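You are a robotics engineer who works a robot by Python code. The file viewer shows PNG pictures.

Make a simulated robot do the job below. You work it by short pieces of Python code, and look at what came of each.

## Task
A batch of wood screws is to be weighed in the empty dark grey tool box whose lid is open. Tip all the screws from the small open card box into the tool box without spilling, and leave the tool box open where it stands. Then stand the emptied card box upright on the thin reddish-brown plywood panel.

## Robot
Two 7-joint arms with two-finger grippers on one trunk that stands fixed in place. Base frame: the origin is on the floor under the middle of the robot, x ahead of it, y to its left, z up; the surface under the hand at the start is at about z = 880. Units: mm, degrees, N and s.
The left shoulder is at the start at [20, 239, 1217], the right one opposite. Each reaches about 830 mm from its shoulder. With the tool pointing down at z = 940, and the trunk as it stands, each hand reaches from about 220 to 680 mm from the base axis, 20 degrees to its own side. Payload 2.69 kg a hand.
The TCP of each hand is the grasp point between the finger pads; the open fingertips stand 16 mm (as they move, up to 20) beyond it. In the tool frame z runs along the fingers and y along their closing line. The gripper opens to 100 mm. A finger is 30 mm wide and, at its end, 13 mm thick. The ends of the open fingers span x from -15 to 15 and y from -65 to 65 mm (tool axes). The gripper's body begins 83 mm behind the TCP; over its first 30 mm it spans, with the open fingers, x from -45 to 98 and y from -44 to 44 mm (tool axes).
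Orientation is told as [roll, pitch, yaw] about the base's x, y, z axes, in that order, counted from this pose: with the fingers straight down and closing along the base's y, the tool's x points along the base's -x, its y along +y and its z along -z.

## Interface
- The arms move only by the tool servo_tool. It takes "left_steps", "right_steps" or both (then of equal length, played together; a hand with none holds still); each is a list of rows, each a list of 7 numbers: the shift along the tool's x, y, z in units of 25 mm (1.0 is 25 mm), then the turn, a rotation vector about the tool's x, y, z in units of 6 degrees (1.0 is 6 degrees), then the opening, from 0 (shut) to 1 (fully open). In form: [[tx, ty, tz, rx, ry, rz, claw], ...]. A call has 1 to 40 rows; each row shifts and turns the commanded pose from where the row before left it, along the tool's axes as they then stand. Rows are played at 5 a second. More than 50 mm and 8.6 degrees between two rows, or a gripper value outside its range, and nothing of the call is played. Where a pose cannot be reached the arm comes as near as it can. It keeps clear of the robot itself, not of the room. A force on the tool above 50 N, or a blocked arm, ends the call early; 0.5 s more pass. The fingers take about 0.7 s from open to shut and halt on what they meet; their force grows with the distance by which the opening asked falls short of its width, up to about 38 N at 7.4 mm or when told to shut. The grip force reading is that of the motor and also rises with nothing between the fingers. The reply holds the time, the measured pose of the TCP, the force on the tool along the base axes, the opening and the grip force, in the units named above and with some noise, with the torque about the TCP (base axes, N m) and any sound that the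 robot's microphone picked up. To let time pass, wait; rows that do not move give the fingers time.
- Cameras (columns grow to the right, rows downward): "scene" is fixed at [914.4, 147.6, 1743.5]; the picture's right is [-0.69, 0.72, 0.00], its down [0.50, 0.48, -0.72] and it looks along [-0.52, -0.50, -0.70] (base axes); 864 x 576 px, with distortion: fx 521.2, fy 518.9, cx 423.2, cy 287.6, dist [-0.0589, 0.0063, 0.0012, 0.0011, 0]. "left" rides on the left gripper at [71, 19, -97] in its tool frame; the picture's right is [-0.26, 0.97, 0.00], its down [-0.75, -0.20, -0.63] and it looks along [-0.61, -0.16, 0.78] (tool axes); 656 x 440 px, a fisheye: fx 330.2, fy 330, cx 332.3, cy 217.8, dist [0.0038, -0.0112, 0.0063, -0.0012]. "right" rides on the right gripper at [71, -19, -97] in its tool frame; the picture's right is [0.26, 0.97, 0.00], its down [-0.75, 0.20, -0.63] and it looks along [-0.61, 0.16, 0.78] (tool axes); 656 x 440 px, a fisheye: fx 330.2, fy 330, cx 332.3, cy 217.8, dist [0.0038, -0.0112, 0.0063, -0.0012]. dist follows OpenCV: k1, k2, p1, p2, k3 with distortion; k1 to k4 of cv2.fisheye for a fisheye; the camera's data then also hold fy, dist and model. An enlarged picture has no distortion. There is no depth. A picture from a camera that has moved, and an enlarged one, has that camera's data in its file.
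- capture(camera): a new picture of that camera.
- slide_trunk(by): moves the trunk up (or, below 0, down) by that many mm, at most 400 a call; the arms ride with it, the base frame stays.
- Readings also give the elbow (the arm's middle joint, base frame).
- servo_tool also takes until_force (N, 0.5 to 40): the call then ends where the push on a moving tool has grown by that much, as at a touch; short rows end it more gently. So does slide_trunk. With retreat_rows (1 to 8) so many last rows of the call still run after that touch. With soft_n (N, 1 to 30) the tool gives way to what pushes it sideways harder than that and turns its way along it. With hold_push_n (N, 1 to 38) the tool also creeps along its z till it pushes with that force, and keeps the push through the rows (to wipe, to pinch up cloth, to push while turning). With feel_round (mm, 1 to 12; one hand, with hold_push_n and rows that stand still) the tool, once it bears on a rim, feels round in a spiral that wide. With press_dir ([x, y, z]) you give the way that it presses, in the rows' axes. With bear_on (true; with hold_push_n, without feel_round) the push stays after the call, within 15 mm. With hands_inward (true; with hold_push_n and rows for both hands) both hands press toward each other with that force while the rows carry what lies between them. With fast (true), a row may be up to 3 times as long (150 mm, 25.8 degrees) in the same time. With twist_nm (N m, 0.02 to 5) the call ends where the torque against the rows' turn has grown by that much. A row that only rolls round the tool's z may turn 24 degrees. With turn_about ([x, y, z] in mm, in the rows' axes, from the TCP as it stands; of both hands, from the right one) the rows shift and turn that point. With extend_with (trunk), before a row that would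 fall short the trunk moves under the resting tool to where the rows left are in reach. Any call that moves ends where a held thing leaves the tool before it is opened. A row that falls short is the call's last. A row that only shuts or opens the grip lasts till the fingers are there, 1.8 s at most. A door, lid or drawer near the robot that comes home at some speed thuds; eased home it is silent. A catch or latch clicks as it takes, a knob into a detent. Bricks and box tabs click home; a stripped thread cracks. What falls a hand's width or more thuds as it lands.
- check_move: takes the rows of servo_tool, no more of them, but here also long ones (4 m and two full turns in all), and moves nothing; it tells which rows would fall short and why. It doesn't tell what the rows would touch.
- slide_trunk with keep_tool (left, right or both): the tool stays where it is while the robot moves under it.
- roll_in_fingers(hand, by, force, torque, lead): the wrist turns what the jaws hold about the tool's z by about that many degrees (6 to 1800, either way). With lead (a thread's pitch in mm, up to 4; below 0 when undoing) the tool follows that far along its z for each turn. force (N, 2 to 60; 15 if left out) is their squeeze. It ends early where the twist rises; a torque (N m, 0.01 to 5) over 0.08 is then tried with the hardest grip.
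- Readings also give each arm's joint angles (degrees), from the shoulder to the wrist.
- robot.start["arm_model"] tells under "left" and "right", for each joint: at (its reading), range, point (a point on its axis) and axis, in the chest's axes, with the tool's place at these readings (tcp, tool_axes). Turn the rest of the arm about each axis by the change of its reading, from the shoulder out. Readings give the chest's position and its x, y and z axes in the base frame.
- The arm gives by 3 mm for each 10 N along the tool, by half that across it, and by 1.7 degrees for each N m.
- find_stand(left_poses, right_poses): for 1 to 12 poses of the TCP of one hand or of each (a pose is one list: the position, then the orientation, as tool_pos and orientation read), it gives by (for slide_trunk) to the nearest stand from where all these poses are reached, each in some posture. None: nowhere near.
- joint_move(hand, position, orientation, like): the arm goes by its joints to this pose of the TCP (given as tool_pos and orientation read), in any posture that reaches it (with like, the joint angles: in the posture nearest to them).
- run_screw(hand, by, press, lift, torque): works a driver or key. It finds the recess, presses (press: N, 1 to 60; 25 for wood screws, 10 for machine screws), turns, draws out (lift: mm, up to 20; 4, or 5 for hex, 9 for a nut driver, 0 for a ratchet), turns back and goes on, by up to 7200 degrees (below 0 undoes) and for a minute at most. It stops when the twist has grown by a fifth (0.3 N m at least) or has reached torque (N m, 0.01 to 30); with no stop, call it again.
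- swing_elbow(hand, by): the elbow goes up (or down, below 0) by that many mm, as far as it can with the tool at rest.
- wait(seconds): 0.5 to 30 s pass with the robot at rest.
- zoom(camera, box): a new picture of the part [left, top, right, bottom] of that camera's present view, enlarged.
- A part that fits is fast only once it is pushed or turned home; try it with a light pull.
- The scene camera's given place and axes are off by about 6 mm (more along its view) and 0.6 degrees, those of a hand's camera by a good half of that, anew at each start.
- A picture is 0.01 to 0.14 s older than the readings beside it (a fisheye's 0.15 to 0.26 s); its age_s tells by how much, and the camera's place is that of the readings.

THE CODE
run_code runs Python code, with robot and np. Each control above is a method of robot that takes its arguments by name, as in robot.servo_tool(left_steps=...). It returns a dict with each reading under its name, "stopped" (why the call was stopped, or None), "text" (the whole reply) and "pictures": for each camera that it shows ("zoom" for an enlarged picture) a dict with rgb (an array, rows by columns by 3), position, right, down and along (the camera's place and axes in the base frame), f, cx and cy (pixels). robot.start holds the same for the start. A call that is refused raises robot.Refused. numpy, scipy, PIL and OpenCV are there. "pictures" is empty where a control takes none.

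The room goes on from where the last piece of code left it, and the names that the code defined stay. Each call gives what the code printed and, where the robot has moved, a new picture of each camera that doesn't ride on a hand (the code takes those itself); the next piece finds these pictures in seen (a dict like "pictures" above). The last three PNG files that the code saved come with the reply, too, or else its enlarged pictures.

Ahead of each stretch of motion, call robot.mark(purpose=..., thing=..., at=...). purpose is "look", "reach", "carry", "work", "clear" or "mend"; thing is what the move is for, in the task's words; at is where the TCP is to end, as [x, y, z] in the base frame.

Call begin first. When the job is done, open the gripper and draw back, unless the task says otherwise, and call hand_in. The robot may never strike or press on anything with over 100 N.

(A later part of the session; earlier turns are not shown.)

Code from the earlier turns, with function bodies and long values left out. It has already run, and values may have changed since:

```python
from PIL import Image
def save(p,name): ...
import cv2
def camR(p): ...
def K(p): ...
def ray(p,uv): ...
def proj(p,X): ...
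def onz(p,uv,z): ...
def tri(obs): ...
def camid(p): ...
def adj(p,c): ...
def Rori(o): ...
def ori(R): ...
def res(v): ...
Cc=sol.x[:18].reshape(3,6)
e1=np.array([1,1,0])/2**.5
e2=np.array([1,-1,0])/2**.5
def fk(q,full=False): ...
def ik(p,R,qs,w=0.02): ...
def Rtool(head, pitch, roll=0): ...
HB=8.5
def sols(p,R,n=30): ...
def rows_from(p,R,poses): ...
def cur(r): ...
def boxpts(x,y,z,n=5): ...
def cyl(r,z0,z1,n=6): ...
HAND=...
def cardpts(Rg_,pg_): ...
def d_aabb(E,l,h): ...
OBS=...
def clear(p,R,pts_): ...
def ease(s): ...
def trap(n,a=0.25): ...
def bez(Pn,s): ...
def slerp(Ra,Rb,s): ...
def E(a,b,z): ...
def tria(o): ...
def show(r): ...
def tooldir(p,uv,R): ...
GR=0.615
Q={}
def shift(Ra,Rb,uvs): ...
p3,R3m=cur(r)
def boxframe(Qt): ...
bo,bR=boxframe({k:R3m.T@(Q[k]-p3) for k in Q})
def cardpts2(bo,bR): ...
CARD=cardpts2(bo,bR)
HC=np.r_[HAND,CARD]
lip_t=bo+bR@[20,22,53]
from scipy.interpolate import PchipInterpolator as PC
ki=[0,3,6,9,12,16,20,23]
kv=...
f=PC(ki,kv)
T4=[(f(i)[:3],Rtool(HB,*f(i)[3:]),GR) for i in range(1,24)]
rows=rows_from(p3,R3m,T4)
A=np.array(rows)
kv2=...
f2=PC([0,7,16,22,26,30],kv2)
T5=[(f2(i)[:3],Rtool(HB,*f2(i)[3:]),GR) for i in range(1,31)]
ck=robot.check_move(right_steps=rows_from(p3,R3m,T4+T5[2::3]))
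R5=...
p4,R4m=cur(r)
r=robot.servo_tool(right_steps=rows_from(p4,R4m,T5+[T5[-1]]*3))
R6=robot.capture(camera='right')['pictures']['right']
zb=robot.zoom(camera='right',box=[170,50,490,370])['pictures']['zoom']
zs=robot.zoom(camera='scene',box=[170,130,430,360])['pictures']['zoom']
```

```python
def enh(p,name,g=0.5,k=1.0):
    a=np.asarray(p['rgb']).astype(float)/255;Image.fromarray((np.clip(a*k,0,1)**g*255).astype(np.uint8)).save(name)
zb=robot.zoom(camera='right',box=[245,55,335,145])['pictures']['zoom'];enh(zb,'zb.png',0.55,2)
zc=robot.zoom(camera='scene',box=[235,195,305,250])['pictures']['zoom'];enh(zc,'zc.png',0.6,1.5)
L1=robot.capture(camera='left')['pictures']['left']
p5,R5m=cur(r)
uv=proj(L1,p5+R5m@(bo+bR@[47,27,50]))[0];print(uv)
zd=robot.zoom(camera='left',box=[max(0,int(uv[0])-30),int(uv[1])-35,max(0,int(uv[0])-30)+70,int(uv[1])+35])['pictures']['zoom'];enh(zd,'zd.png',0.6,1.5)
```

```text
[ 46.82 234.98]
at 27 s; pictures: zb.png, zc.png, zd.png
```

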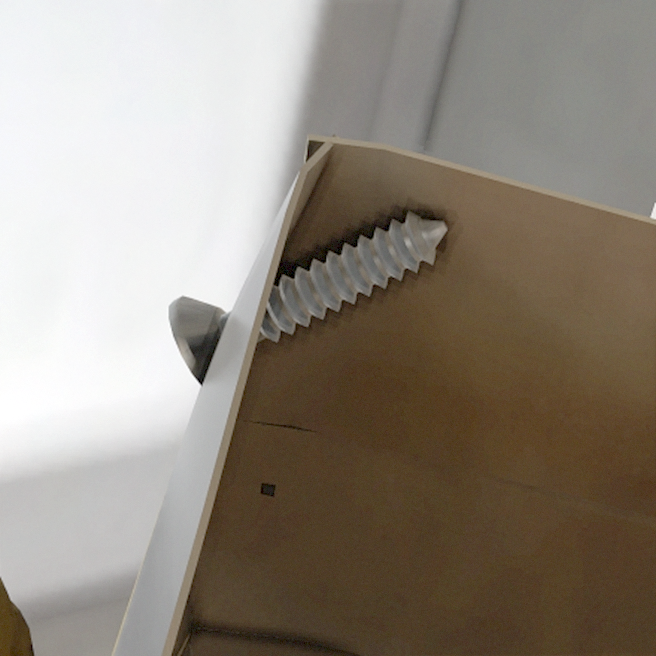

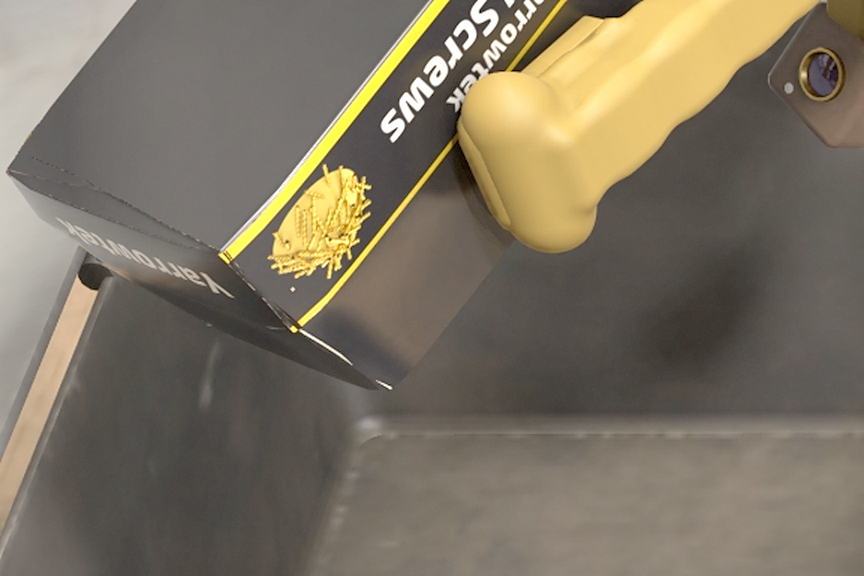

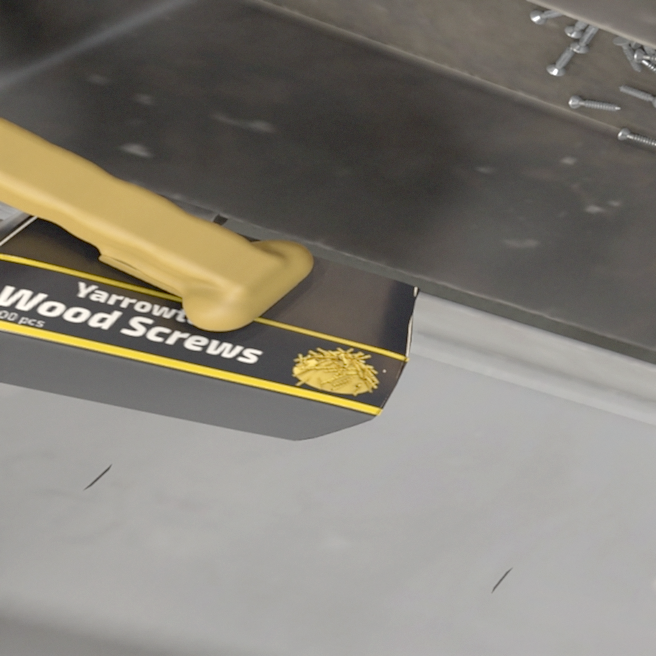

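```python
rr=robot.zoom(camera='right',box=[245,55,335,145]);zb2=rr['pictures']['zoom'];enh(zb2,'zb.png',0.55,2);print(rr['text'])
zc2=robot.zoom(camera='scene',box=[235,195,305,250])['pictures']['zoom'];enh(zc2,'zc.png',0.6,1.5)
ze=robot.zoom(camera='scene',box=[225,235,335,325])['pictures']['zoom'];enh(ze,'ze.png',0.7,1.5)
```

```text
6.07 times; it has an f, cx and cy of its own
at 27 s; pictures: zb.png, zc.png, ze.png
```

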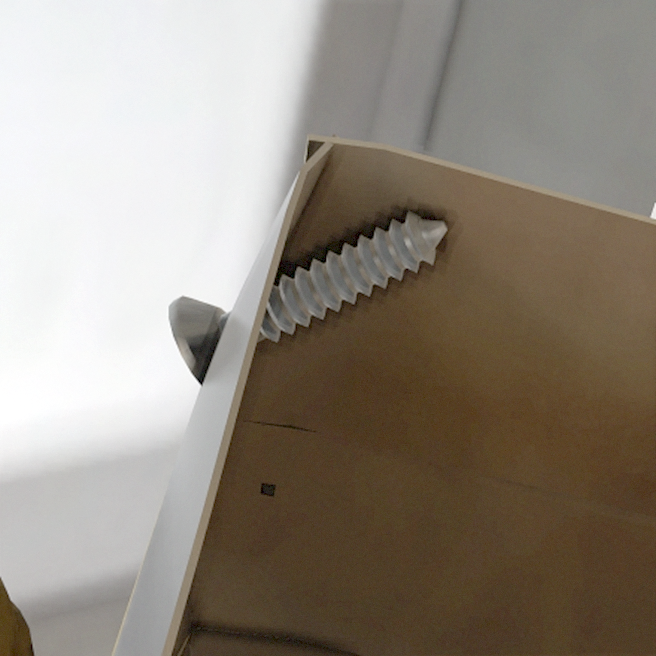

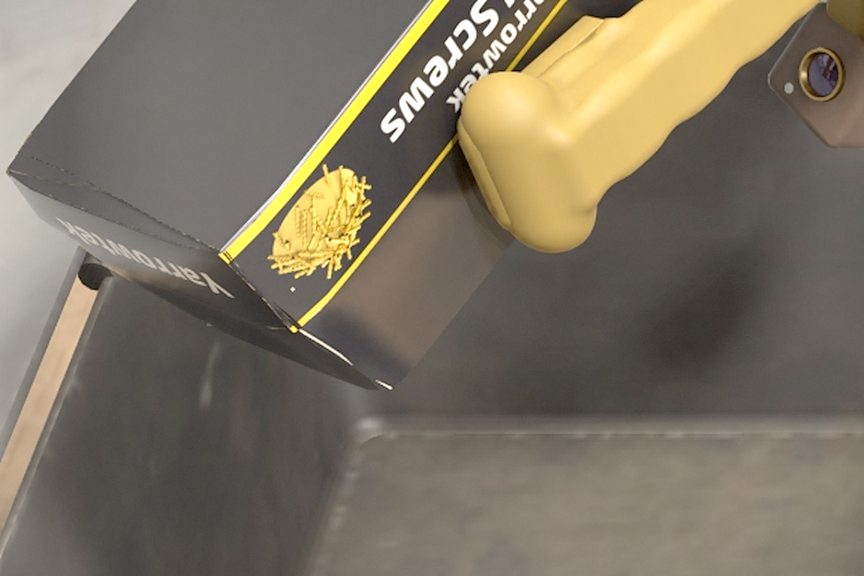

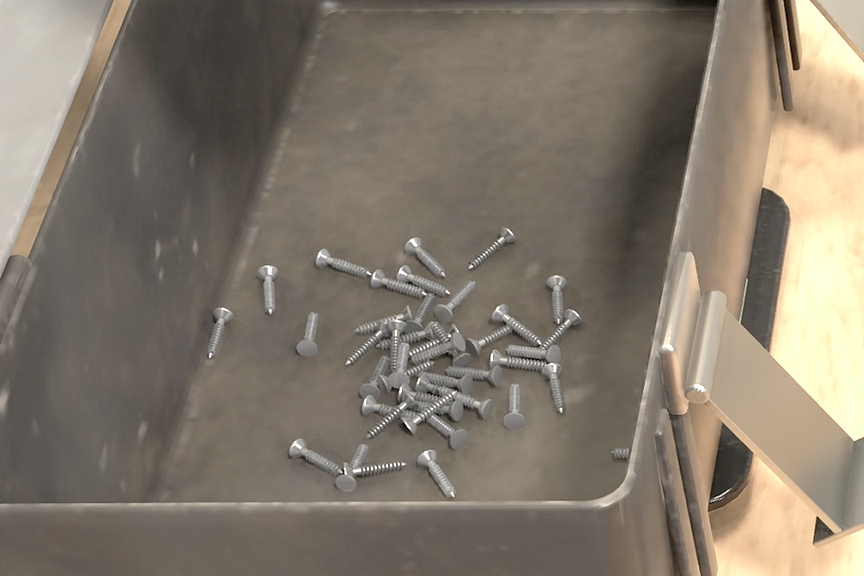

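```python
Rb=R5m@bR;ob=p5+R5m@bo
cb=Rb.T@(zb2['position']-ob);print('cam in box',cb)
def inbox(uv): return (ray(zb2,uv)@Rb)[0]
for name,uv in(('head',(185,338)),('neck',(225,325)),('cross',(268,315)),('tip',(447,228)),('rim corner',(308,137)),('rim corner2',(332,145)),('crease',(250,422)),('floor corner',(190,630))):
    d=inbox(uv);out=[]
    for off in(0,3,8,15):
        # far wall: f = 54 - 7*(u-23)/30 - off
        n=np.array([1,0,7/30]);c=54+23*7/30-off;t=(c-n@cb)/(n@d);out.append((cb+t*d).round(1))
    print(name,*out)
print('g',Rb.T@[0,0,-1])
print(onz(adj(ze,Cc[0]),[(322,260),(371,275),(292,448),(345,475),(404,465),(352,473)],892))
```

```text
cam in box [-84.85  22.39 130.39]
head [53.2 40.5 26.5] [49.6 40.  29.2] [43.5 39.2 33.8] [35.  38.1 40.2]
neck [52.6 37.4 29.1] [49.  37.  31.8] [42.9 36.4 36.2] [34.5 35.4 42.4]
cross [52.  34.2 31.4] [48.4 33.9 34. ] [42.4 33.4 38.4] [34.  32.7 44.5]
tip [48.9 22.3 44.9] [45.4 22.3 47.1] [39.5 22.3 50.9] [31.3 22.3 56.2]
rim corner [47.9 32.9 49.2] [44.4 32.6 51.4] [38.5 32.1 55. ] [30.4 31.5 59.9]
rim corner2 [47.9 31.2 49.2] [44.4 30.9 51.3] [38.6 30.6 54.9] [30.4 30.  59.9]
crease [55.  34.7 18.7] [51.3 34.4 21.7] [45.2 33.8 26.6] [36.6 33.1 33.5]
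floor corner [ 62.5  38.3 -13.4] [58.6 37.9 -9.7] [52.1 37.2 -3.3] [43.1 36.2  5.5]
g [0.38 0.15 0.91]
[[ 523.44 -762.15  892.  ]
 [ 515.21 -741.92  892.  ]
 [ 586.02 -685.45  892.  ]
 [ 580.28 -660.71  892.  ]
 [ 562.93 -649.95  892.  ]
 [ 578.01 -659.77  892.  ]]
at 27 s; pictures: none, as the robot has not moved
```

```python
kv3=np.array([[*p5,6,-172],[505,-686,1122,12,-158],[507,-694,1108,20,-135],[504,-700,1094,24,-105],[499,-701,1090,27,-75],[497,-700,1090,28,-62]])
f3=PC([0,3,6,10,14,17],kv3)
T6=[(f3(i)[:3],Rtool(HB,*f3(i)[3:]),GR) for i in range(1,18)]
print([clear(p,R,HC) for p,R,c in T6])
sc_t=bo+bR@[50,33,30]
print([(round((p+R@sc_t)@e1),round((p+R@sc_t)@e2)) for p,R,c in T6], bR.T@T6[-1][1].T@[0,0,-1])
rows=rows_from(p5,R5m,T6+[T6[-1]]*2);A=np.array(rows);print(np.linalg.norm(A[:,:3],axis=1).max()*25,np.linalg.norm(A[:,3:6],axis=1).max()*6)
robot.mark(purpose='mend',thing='free the last screw from the card box seam, over the tool box',at=[497.,-700.,1090.])
r=robot.servo_tool(right_steps=rows);show(r)
R7=robot.capture(camera='right')['pictures']['right'];save(R7,'r7.png')
zb=robot.zoom(camera='right',box=[245,55,335,145])['pictures']['zoom'];enh(zb,'zb.png',0.7,1.5)
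zs=robot.zoom(camera='scene',box=[215,180,345,320])['pictures']['zoom'];enh(zs,'zs.png',0.7,1.5)
```

```text
[(25, 0), (24, 0), (23, 0), (21, 0), (20, 0), (18, 0), (21, 0), (26, 0), (34, 0), (36, 1), (33, 1), (30, 1), (28, 1), (27, 1), (26, 1), (26, 1), (26, 1)]
[(-99, 894), (-99, 894), (-100, 894), (-101, 892), (-103, 890), (-104, 886), (-104, 883), (-104, 879), (-104, 876), (-103, 871), (-102, 867), (-100, 862), (-99, 858), (-97, 855), (-96, 853), (-95, 851), (-93, 850)] [ 0.33  0.77 -0.54]
5.83530980604668 8.640530510823416
{'stopped': None, 'time_s': 30.5, 'right_tool_pos': [496.7, -700.4, 1090.4], 'right_orientation': [58.9, 24.5, -95.3], 'right_ft_force': [0.2, -0.3, -6.0], 'right_mean force': [-0.38, -0.25, -4.95], 'right_ft_torque': [0.08, 0.04, -0.02], 'right_opening': 72.6, 'right_grasp_force': 37.9, 'right_joint angles': [128.1, 44.7, -47.0, 61.8, 91.2, -67.3, 1.0], 'right_elbow': [200.1, -480.7, 1332.1], "right joints allow a turn about the tool's z of": [160.0, -170.0], 'chest position': [21.3, -1.0, 1216.7]}
at 31 s; pictures: scene, r7.png, zb.png, zs.png
```

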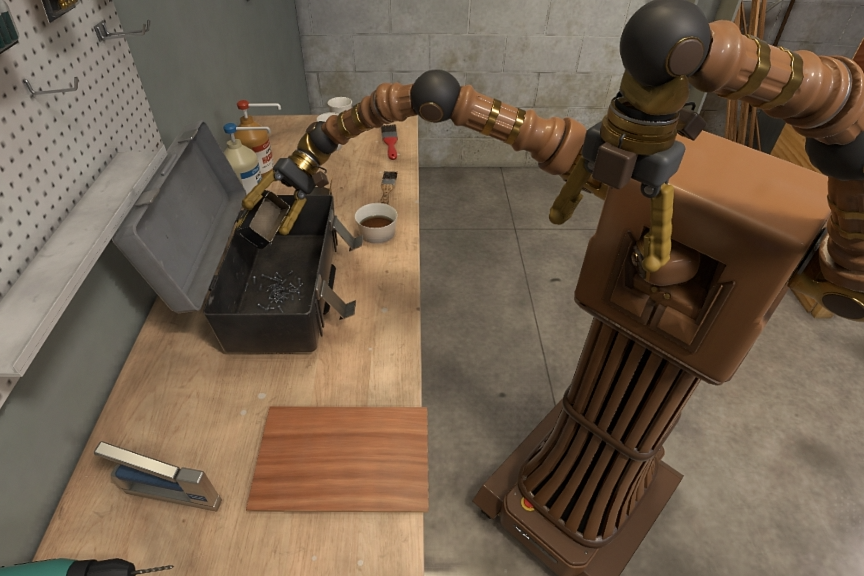

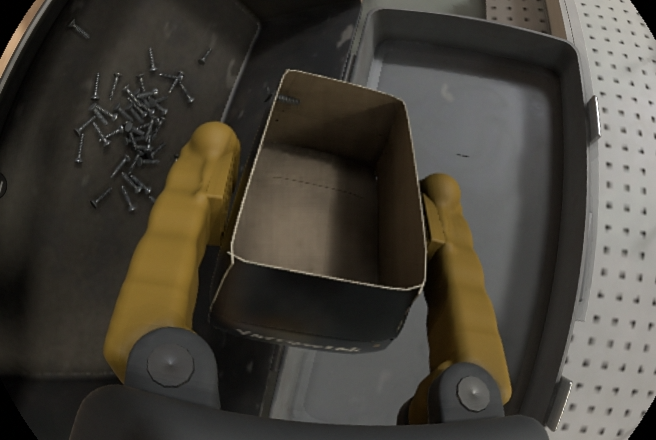

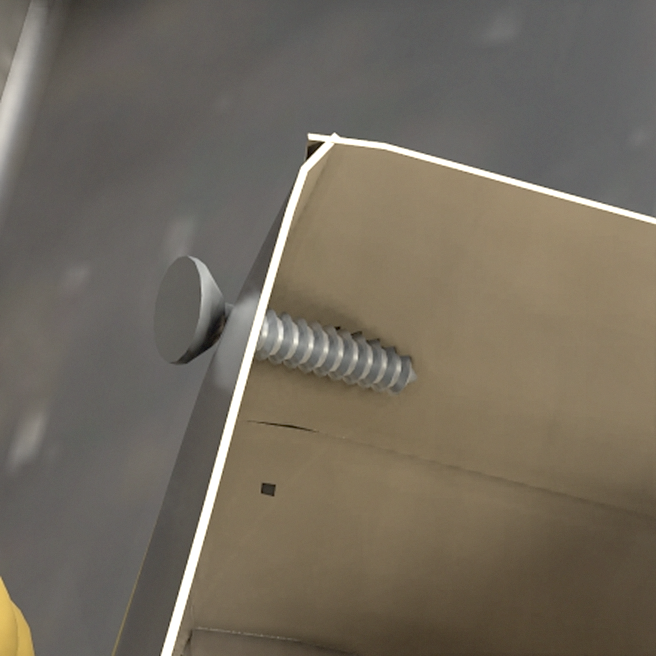

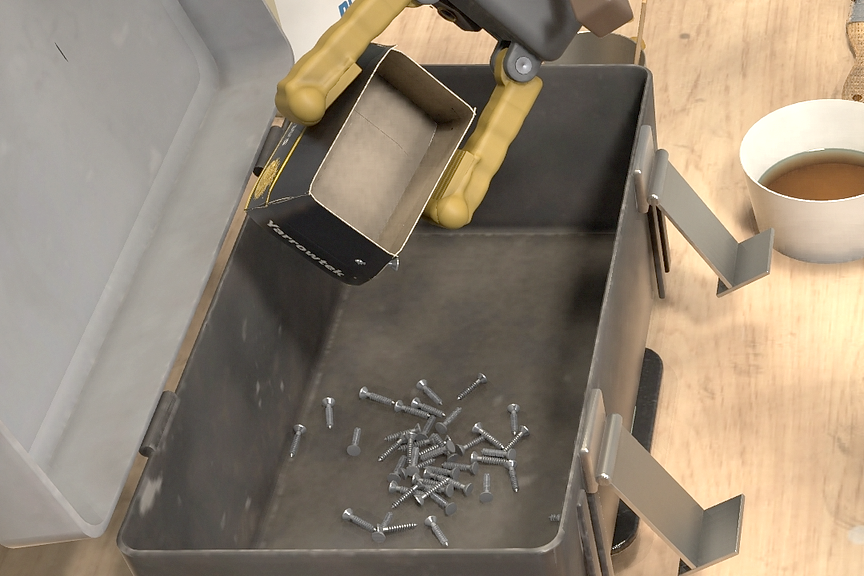

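```python
p6,R6m=cur(r)
zc=robot.zoom(camera='scene',box=[245,225,290,255])['pictures']['zoom'];enh(zc,'zc.png',0.7,1.5)
L1=robot.capture(camera='left')['pictures']['left']
uv=proj(L1,p6+R6m@sc_t)[0];print(uv)
zd=robot.zoom(camera='left',box=[max(0,int(uv[0])-25),int(uv[1])-25,max(0,int(uv[0])-25)+50,int(uv[1])+25])['pictures']['zoom'];enh(zd,'zd.png',0.6,1.5)
zb3=robot.zoom(camera='right',box=[245,55,425,205])['pictures']['zoom'];enh(zb3,'zb3.png',0.7,1.5)
```

```text
[ 60.05 213.1 ]
at 31 s; pictures: zc.png, zd.png, zb3.png
```

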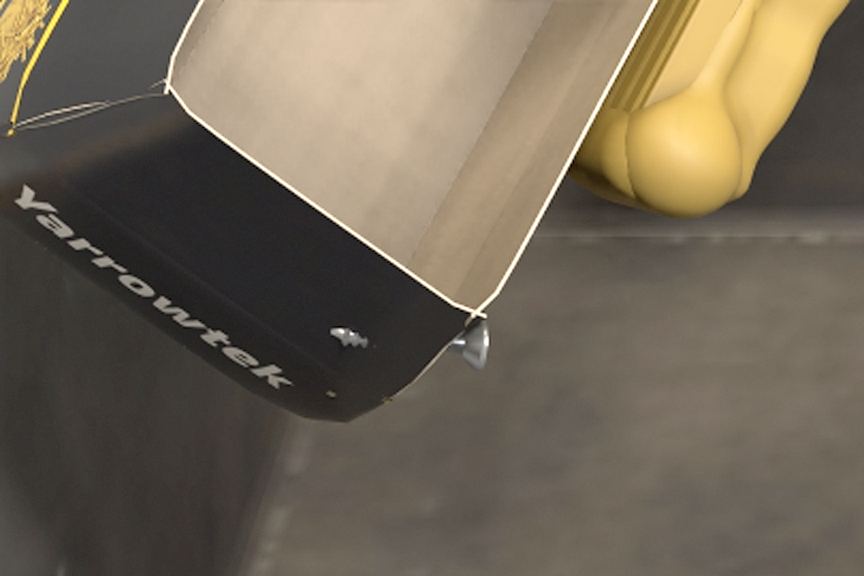

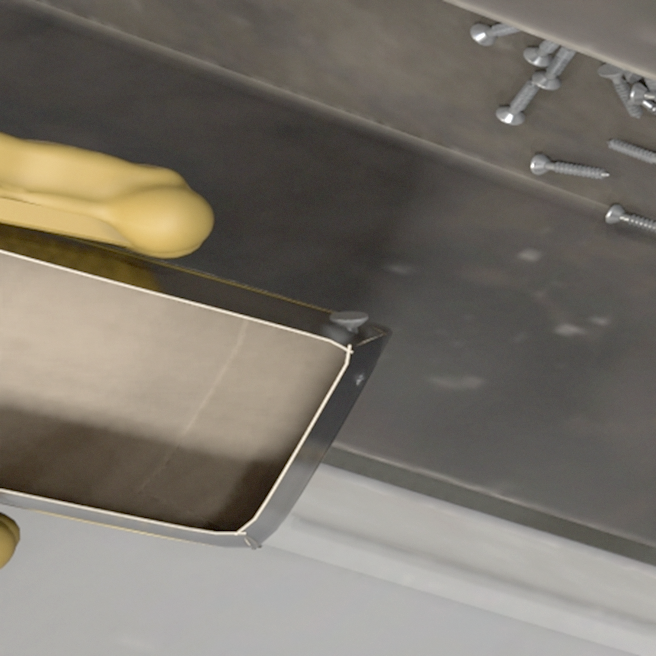

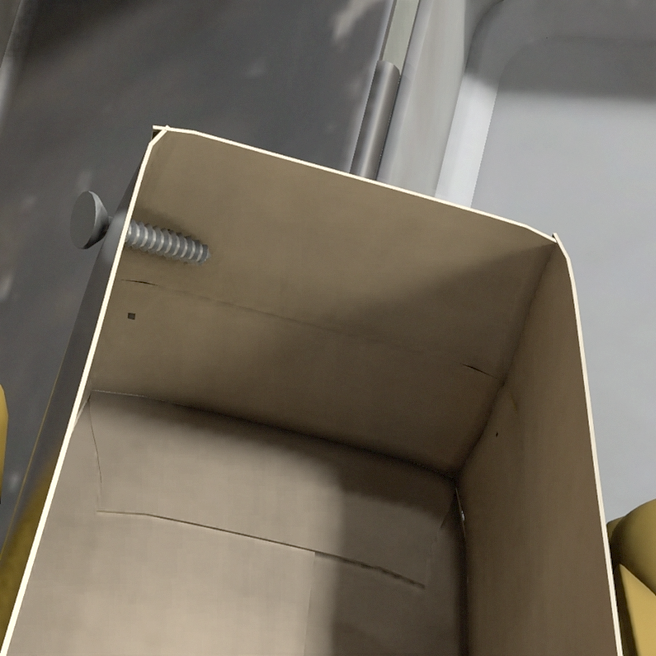

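```python
Rb=R6m@bR;ob=p6+R6m@bo
Sz=adj(zc,Cc[0])
res_={}
for name,o in {'A':[(zb,(326,143)),(Sz,(474,313))],'B':[(zb3,(555,240)),(Sz,(168,88))],'head':[(zb,(178,310)),(Sz,(483,345))],'tip':[(zb,(428,381)),(Sz,(330,333))]}.items():
    X,e=tri(o);res_[name]=Rb.T@(X-ob);print(name,res_[name],np.array(e))
ax=res_['head']-res_['tip'];print(np.linalg.norm(ax),ax/np.linalg.norm(ax))
print('g',Rb.T@[0,0,-1])
```

```text
A [45.37 27.31 48.6 ] [2.49 2.49]
B [ 45.49 -26.1   49.57] [2.15 2.15]
head [42.58 35.83 34.59] [2.29 2.29]
tip [51.85 17.68 27.72] [1.86 1.86]
21.508548180789685 [-0.43  0.84  0.32]
g [ 0.33  0.77 -0.54]
at 31 s; pictures: none, as the robot has not moved
```

```python
kv=np.array([[*p6,28,-62],[495,-696,1108,10,-80],[492,-692,1132,-8,-98]])
f=PC([0,4.5,9],kv)
T7=[(f(9*s)[:3],Rtool(HB,*f(9*s)[3:]),GR) for s in trap(9,0.25)]
print([clear(p,R,HC) for p,R,c in T7])
print([(round((p+R@sc_t)@e1),round((p+R@sc_t)@e2)) for p,R,c in T7], bR.T@T7[-1][1].T@[0,0,-1])
rows=rows_from(p6,R6m,T7+[T7[-1]]*3);A=np.array(rows);print(np.linalg.norm(A[:,:3],axis=1).max()*25,np.linalg.norm(A[:,3:6],axis=1).max()*6)
ck=robot.check_move(right_steps=rows);print(ck['text'])
if 'every row' in ck['text'] and min(clear(p,R,HC)[0] for p,R,c in T7)>=15:
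    robot.mark(purpose='mend',thing='free the last screw from the card box seam, over the tool box',at=[492.,-692.,1132.])
    r=robot.servo_tool(right_steps=rows);show(r)
    R7=robot.capture(camera='right')['pictures']['right'];save(R7,'r7.png')
    zb=robot.zoom(camera='right',box=[245,55,335,145])['pictures']['zoom'];enh(zb,'zb.png',0.7,1.5)
    zs=robot.zoom(camera='scene',box=[215,180,345,320])['pictures']['zoom'];enh(zs,'zs.png',0.7,1.5)
```

```text
[(26, 1), (28, 1), (30, 1), (34, 1), (38, 1), (32, 11), (20, 11), (13, 11), (11, 11)]
[(-93, 850), (-92, 852), (-90, 855), (-89, 857), (-87, 860), (-86, 863), (-85, 866), (-85, 867), (-85, 868)] [-0.1   0.98  0.16]
7.447247401670581 7.510215204537282
every row is in reach
at 31 s; pictures: scene
```

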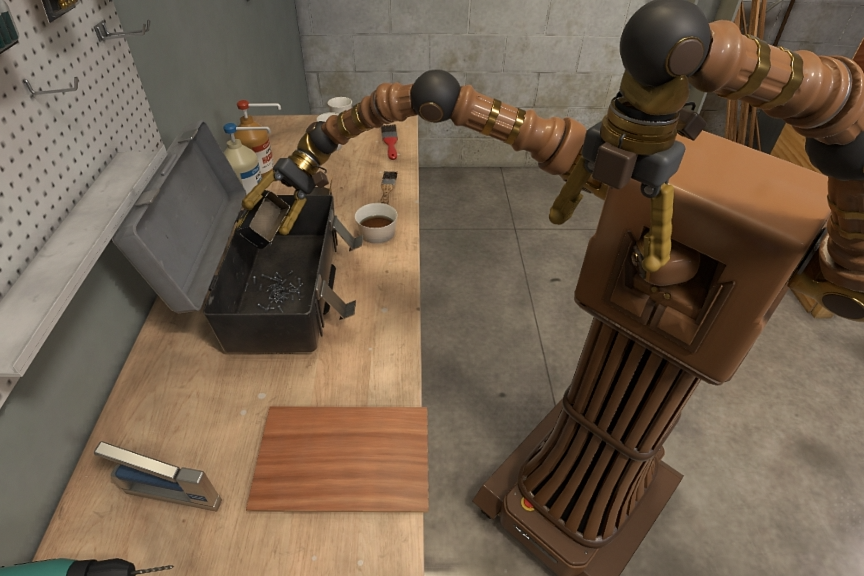

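```python
kv=np.array([[*p6,28,-62],[495,-695,1112,10,-80],[493,-690,1140,-8,-98]])
f=PC([0,4.5,9],kv)
T7=[(f(9*s)[:3],Rtool(HB,*f(9*s)[3:]),GR) for s in trap(9,0.25)]
print([clear(p,R,HC) for p,R,c in T7])
rows=rows_from(p6,R6m,T7+[T7[-1]]*3)
robot.mark(purpose='mend',thing='free the last screw from the card box seam, over the tool box',at=[493.,-690.,1140.])
r=robot.servo_tool(right_steps=rows);show(r)
R7=robot.capture(camera='right')['pictures']['right'];save(R7,'r7.png')
zb=robot.zoom(camera='right',box=[245,55,335,145])['pictures']['zoom'];enh(zb,'zb.png',0.7,1.5)
zs=robot.zoom(camera='scene',box=[215,180,345,320])['pictures']['zoom'];enh(zs,'zs.png',0.7,1.5)
```

```text
[(27, 1), (28, 1), (31, 1), (35, 1), (39, 1), (37, 11), (27, 11), (21, 11), (19, 11)]
{'stopped': None, 'time_s': 33.1, 'right_tool_pos': [494.6, -689.7, 1139.4], 'right_orientation': [97.9, -8.0, -82.7], 'right_ft_force': [0.3, -0.5, -5.0], 'right_mean force': [0.14, -0.35, -5.42], 'right_ft_torque': [0.06, 0.08, 0.05], 'right_opening': 72.6, 'right_grasp_force': 37.5, 'right_joint angles': [132.8, 57.9, -32.4, 66.2, 105.7, -80.0, -56.8], 'right_elbow': [153.3, -521.4, 1305.6], "right joints allow a turn about the tool's z of": [230.0, -120.0], 'chest position': [21.3, -0.9, 1216.9]}
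at 33 s; pictures: scene, r7.png, zb.png, zs.png
```

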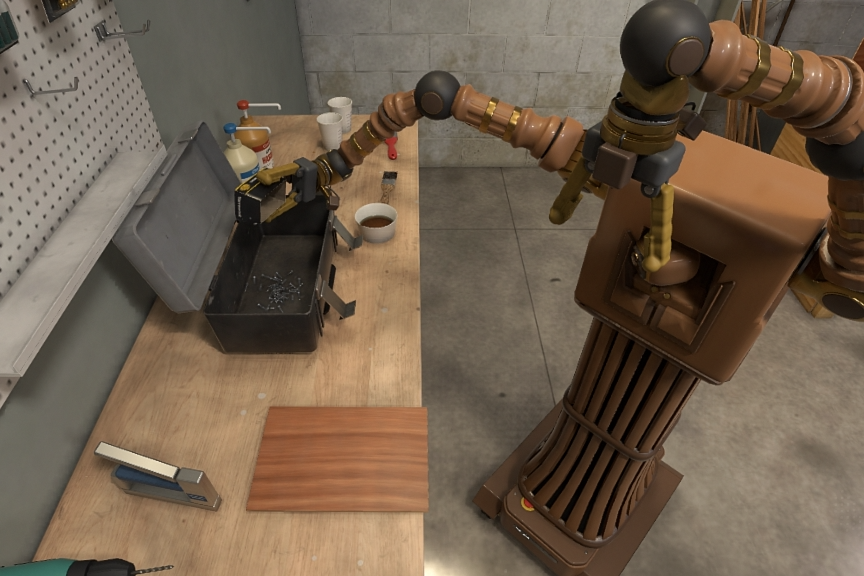

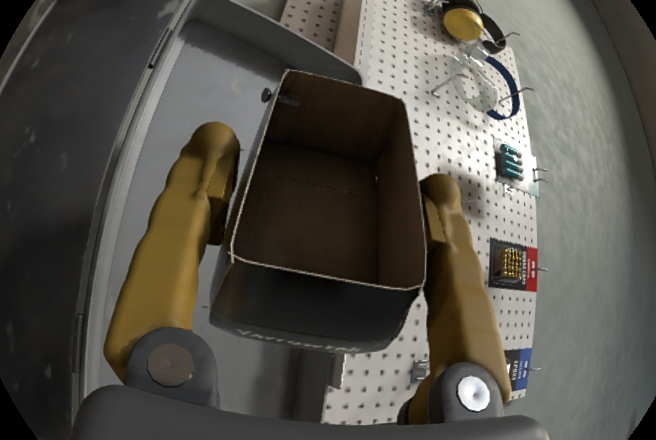

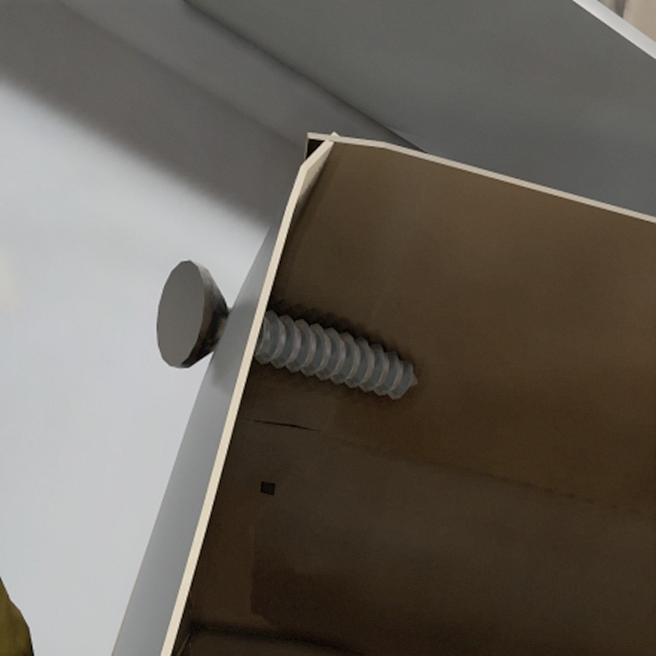

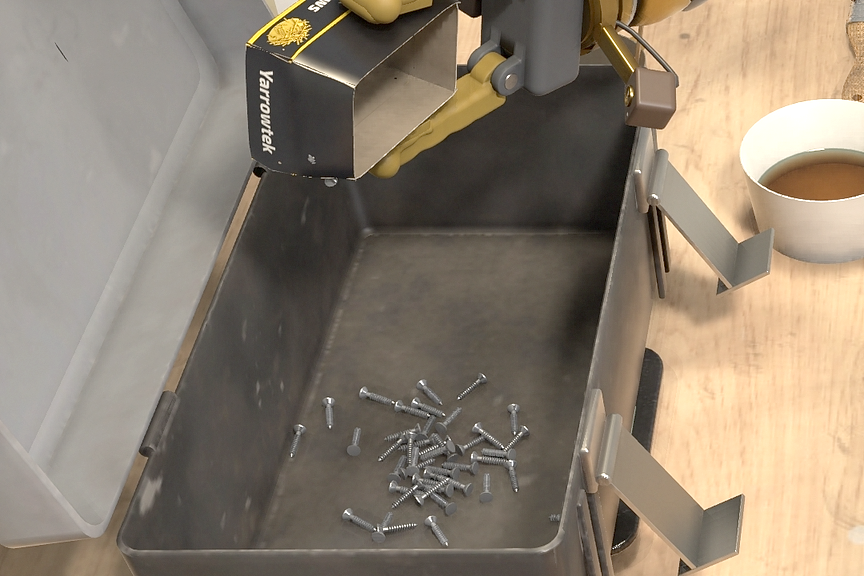

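```python
a=np.asarray(R5['rgb'])[55:290,200:340];a=cv2.resize(a,None,fx=4,fy=4,interpolation=cv2.INTER_CUBIC);enh({'rgb':a},'a.png',0.6,1.5)
p7,R7m=cur(r)
zc=robot.zoom(camera='scene',box=[225,185,285,230])['pictures']['zoom'];enh(zc,'zc.png',0.7,1.5)
zb3=robot.zoom(camera='right',box=[180,110,300,340])['pictures']['zoom'];enh(zb3,'zb3.png',0.6,1.5)
```

```text
at 33 s; pictures: a.png, zc.png, zb3.png
```

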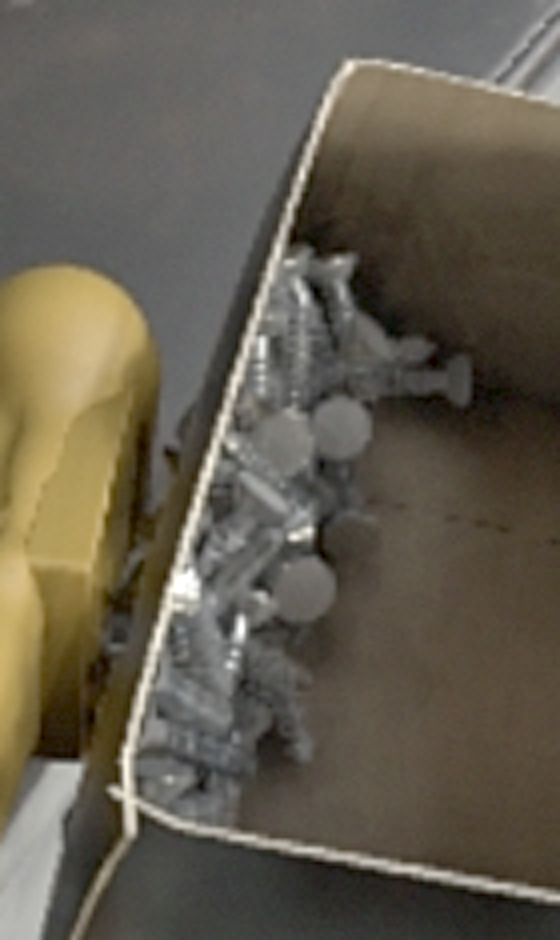

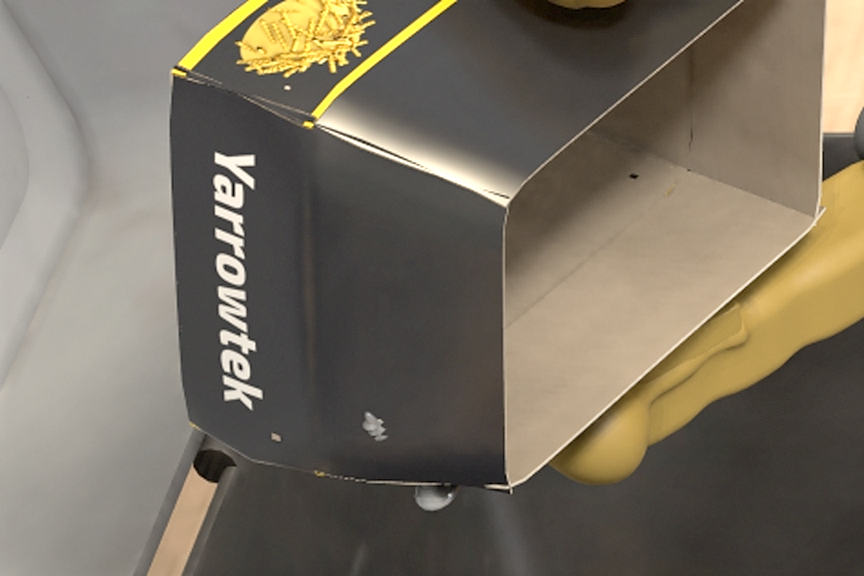

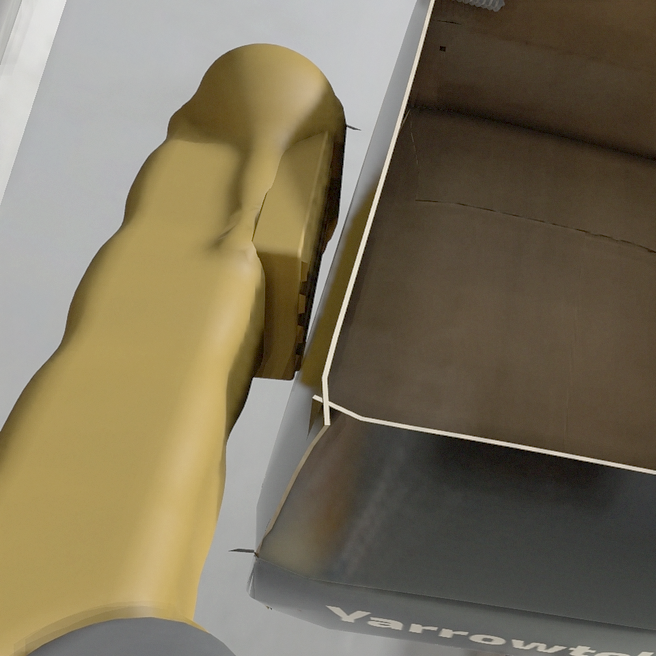

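```python
ps=np.array([496,-686,1152.]);Rs=Rtool(HB,-8,-124)
T8=[(p7+(ps-p7)*s,slerp(R7m,Rs,s),GR) for s in (0.2,0.5,0.8,1.0)]
up=np.array([0,0,80.])
for i in range(3): T8+=[(ps+up,Rs,GR),(ps,Rs,GR)]
T8+=[(ps,Rs,GR)]*3
print([clear(p,R,HC) for p,R,c in T8],bR.T@Rs.T@[0,0,-1],round((ps+Rs@sc_t)@e1),round((ps+Rs@sc_t)@e2))
rows=rows_from(p7,R7m,T8)
ck=robot.check_move(right_steps=rows);print(ck['text'])
def look():
    global R7,zb,zs
    R7=robot.capture(camera='right')['pictures']['right'];save(R7,'r7.png')
    zb=robot.zoom(camera='right',box=[245,55,335,145])['pictures']['zoom'];enh(zb,'zb.png',0.6,1.8)
    zs=robot.zoom(camera='scene',box=[215,180,345,320])['pictures']['zoom'];enh(zs,'zs.png',0.7,1.5)
if 'every row' in ck['text'] and min(clear(p,R,HC)[0] for p,R,c in T8)>=18:
    robot.mark(purpose='mend',thing='shake the last screw out of the card box into the tool box',at=[float(x) for x in ps])
    r=robot.servo_tool(right_steps=rows,fast=True);show(r);look()
```

```text
[(22, 11), (24, 11), (27, 11), (24, 0), (36, 1), (24, 0), (36, 1), (24, 0), (36, 1), (24, 0), (24, 0), (24, 0), (24, 0)] [0.02 0.83 0.56] -87 879
every row is in reach
{'stopped': None, 'time_s': 36.7, 'right_tool_pos': [493.6, -684.8, 1153.0], 'right_orientation': [99.7, -33.2, -87.4], 'right_ft_force': [0.7, -0.3, -5.6], 'right_mean force': [-0.01, 0.25, -5.89], 'right_ft_torque': [0.11, 0.1, 0.0], 'right_opening': 72.6, 'right_grasp_force': 37.8, 'right_joint angles': [134.4, 54.9, -35.8, 68.5, 108.7, -81.1, -82.1], 'right_elbow': [159.6, -513.8, 1319.4], "right joints allow a turn about the tool's z of": [250.0, -110.0], 'chest position': [21.3, -0.1, 1215.9]}
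at 37 s; pictures: scene, r7.png, zb.png, zs.png
```

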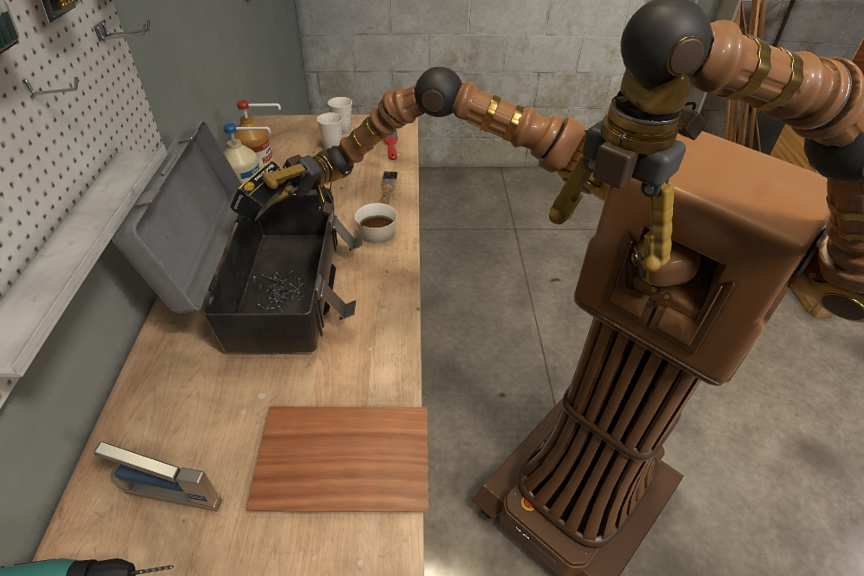

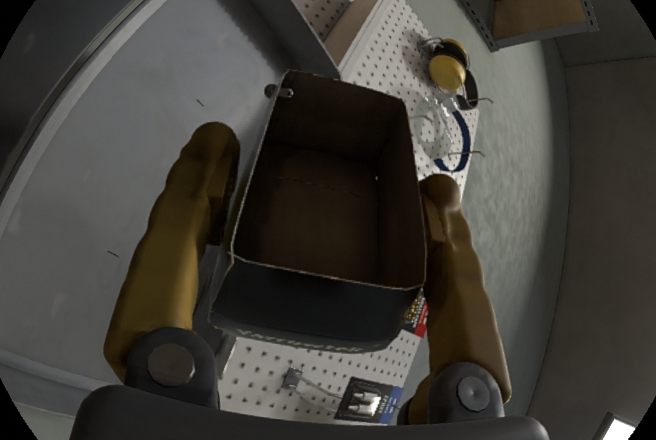

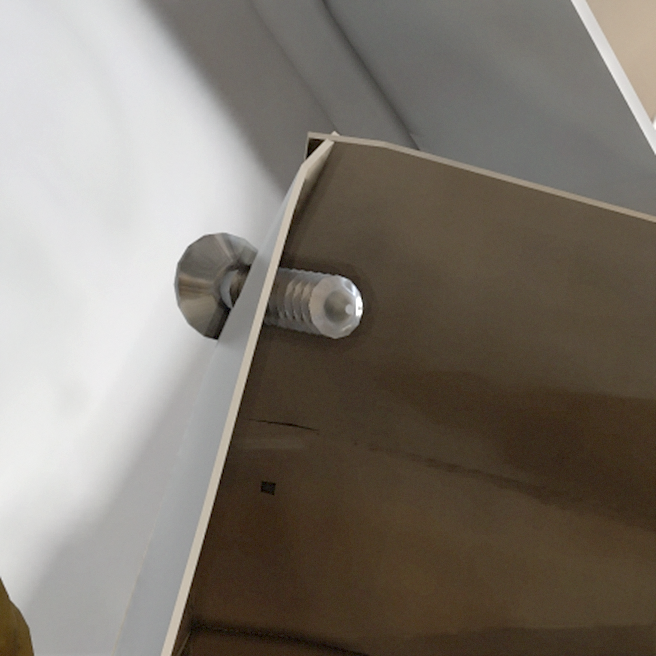

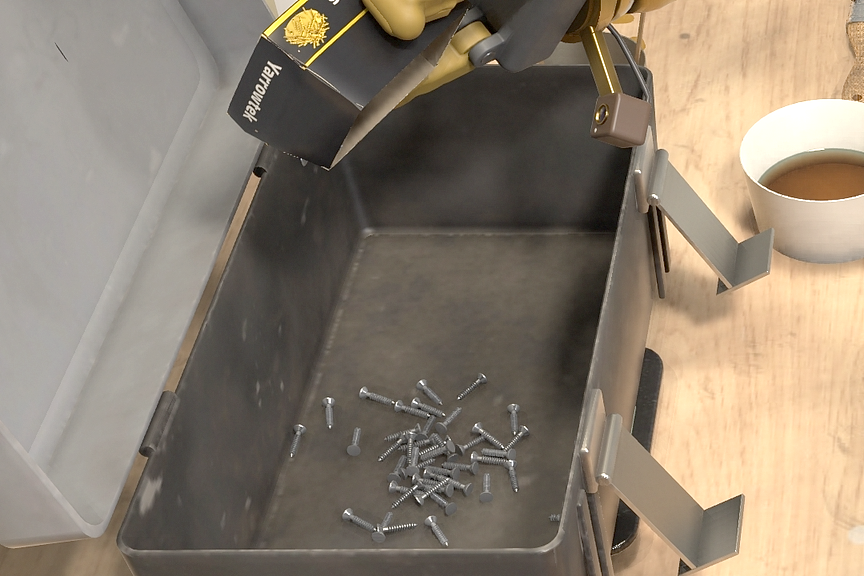

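```python
p8,R8m=cur(r)
zc=robot.zoom(camera='scene',box=[235,200,280,230])['pictures']['zoom'];enh(zc,'zc.png',0.6,1.8)
L1=robot.capture(camera='left')['pictures']['left']
uv=proj(L1,p8+R8m@sc_t)[0];print(uv)
zd=robot.zoom(camera='left',box=[max(0,int(uv[0])-25),int(uv[1])-25,max(0,int(uv[0])-25)+50,int(uv[1])+25])['pictures']['zoom'];enh(zd,'zd.png',0.6,1.5)
zb=robot.zoom(camera='right',box=[255,62,305,112])['pictures']['zoom'];enh(zb,'zb.png',0.6,1.8)
```

```text
[ 44.08 247.8 ]
at 37 s; pictures: zc.png, zd.png, zb.png
```

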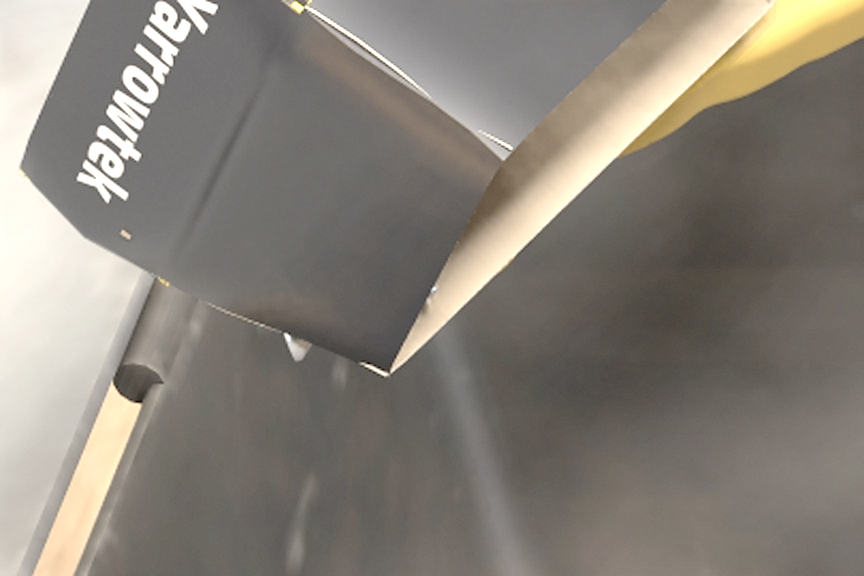

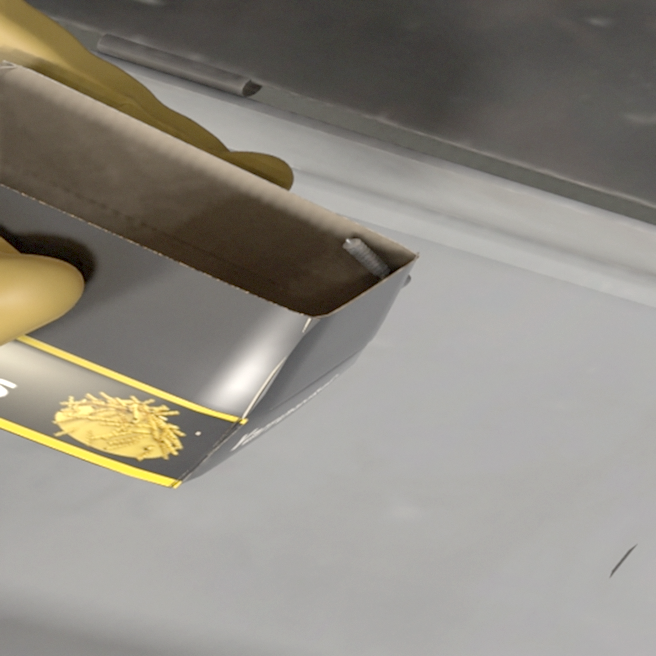

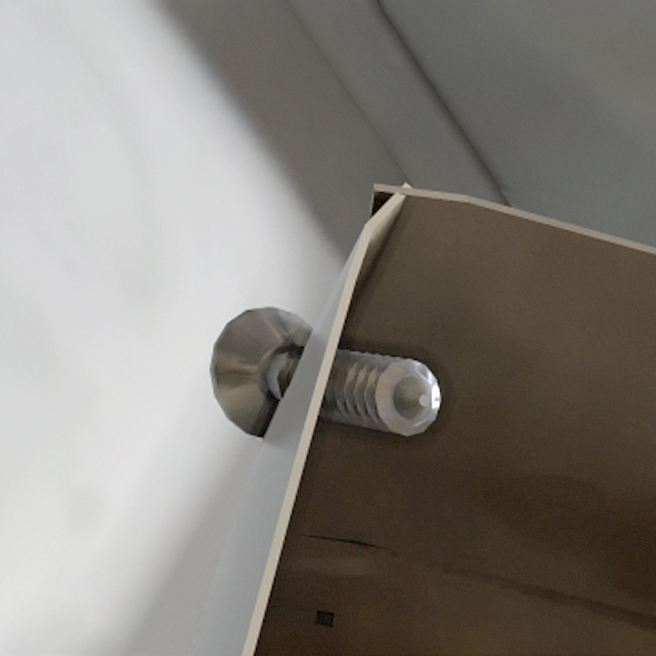

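```python
zb_old=zb
r=robot.wait(seconds=15);show(r)
zb=robot.zoom(camera='right',box=[255,62,305,112])['pictures']['zoom'];enh(zb,'zb.png',0.6,1.8)
print(shift(zb_old,zb,[(215,370),(265,308),(408,398),(376,186),(324,618)]))
```

```text
{'stopped': None, 'time_s': 51.7, 'right_tool_pos': [493.6, -685.0, 1152.7], 'right_orientation': [99.7, -33.2, -87.3], 'right_ft_force': [-0.5, 0.3, -4.9], 'right_mean force': [-0.03, 0.03, -5.38], 'right_ft_torque': [0.02, 0.07, 0.02], 'right_opening': 72.6, 'right_grasp_force': 38.1, 'right_joint angles': [134.4, 54.9, -35.8, 68.5, 108.6, -81.1, -82.1], 'right_elbow': [159.6, -513.8, 1319.4], 'chest position': [21.5, -0.3, 1215.9]}
[[-17.99  -1.36]
 [-17.47  -0.97]
 [-21.21   0.57]
 [ -0.78   0.1 ]
 [-27.52  45.02]]
at 52 s; pictures: scene, zb.png
```

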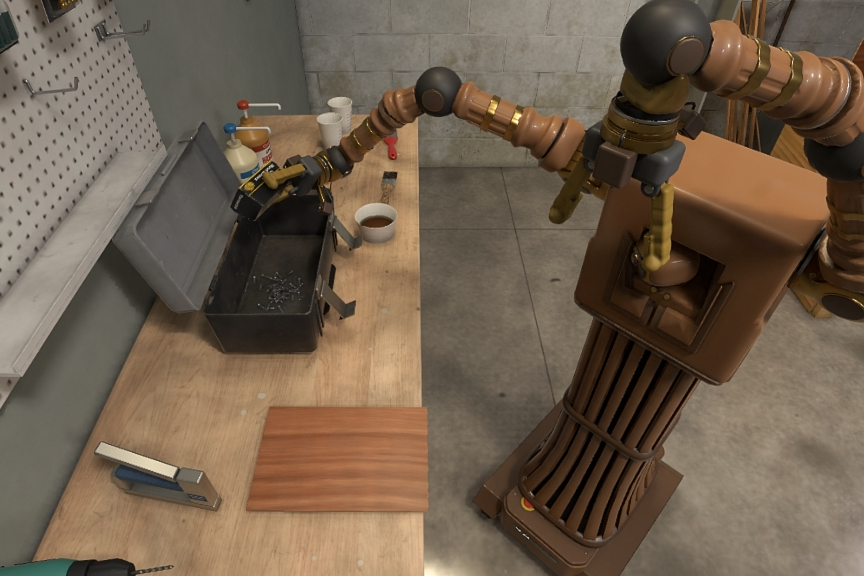

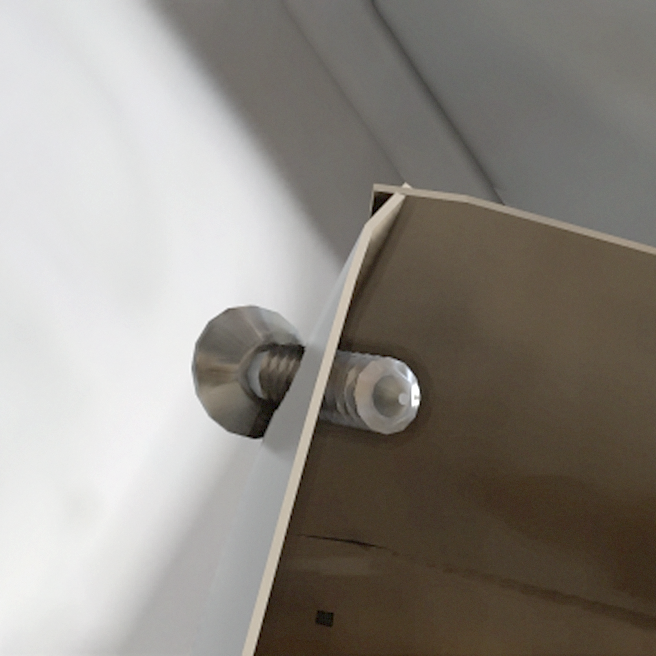

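```python
ims=[]
for i in range(2):
    r=robot.wait(seconds=15)
    z=robot.zoom(camera='right',box=[245,55,315,125])['pictures']['zoom']
    ims.append(cv2.resize(np.asarray(z['rgb']).astype(np.uint8),(440,440)))
show(r)
enh({'rgb':np.hstack(ims)},'seq.png',0.6,1.8)
```

```text
{'stopped': None, 'time_s': 81.7, 'right_tool_pos': [493.6, -685.0, 1152.7], 'right_orientation': [99.7, -33.2, -87.3], 'right_ft_force': [-0.1, 0.2, -6.2], 'right_mean force': [0.01, -0.03, -5.36], 'right_ft_torque': [0.07, 0.1, -0.03], 'right_opening': 72.6, 'right_grasp_force': 37.3, 'right_joint angles': [134.4, 54.9, -35.8, 68.5, 108.6, -81.1, -82.1], 'right_elbow': [159.6, -513.8, 1319.4], 'chest position': [21.5, -0.3, 1215.9]}
at 82 s; pictures: scene, seq.png
```

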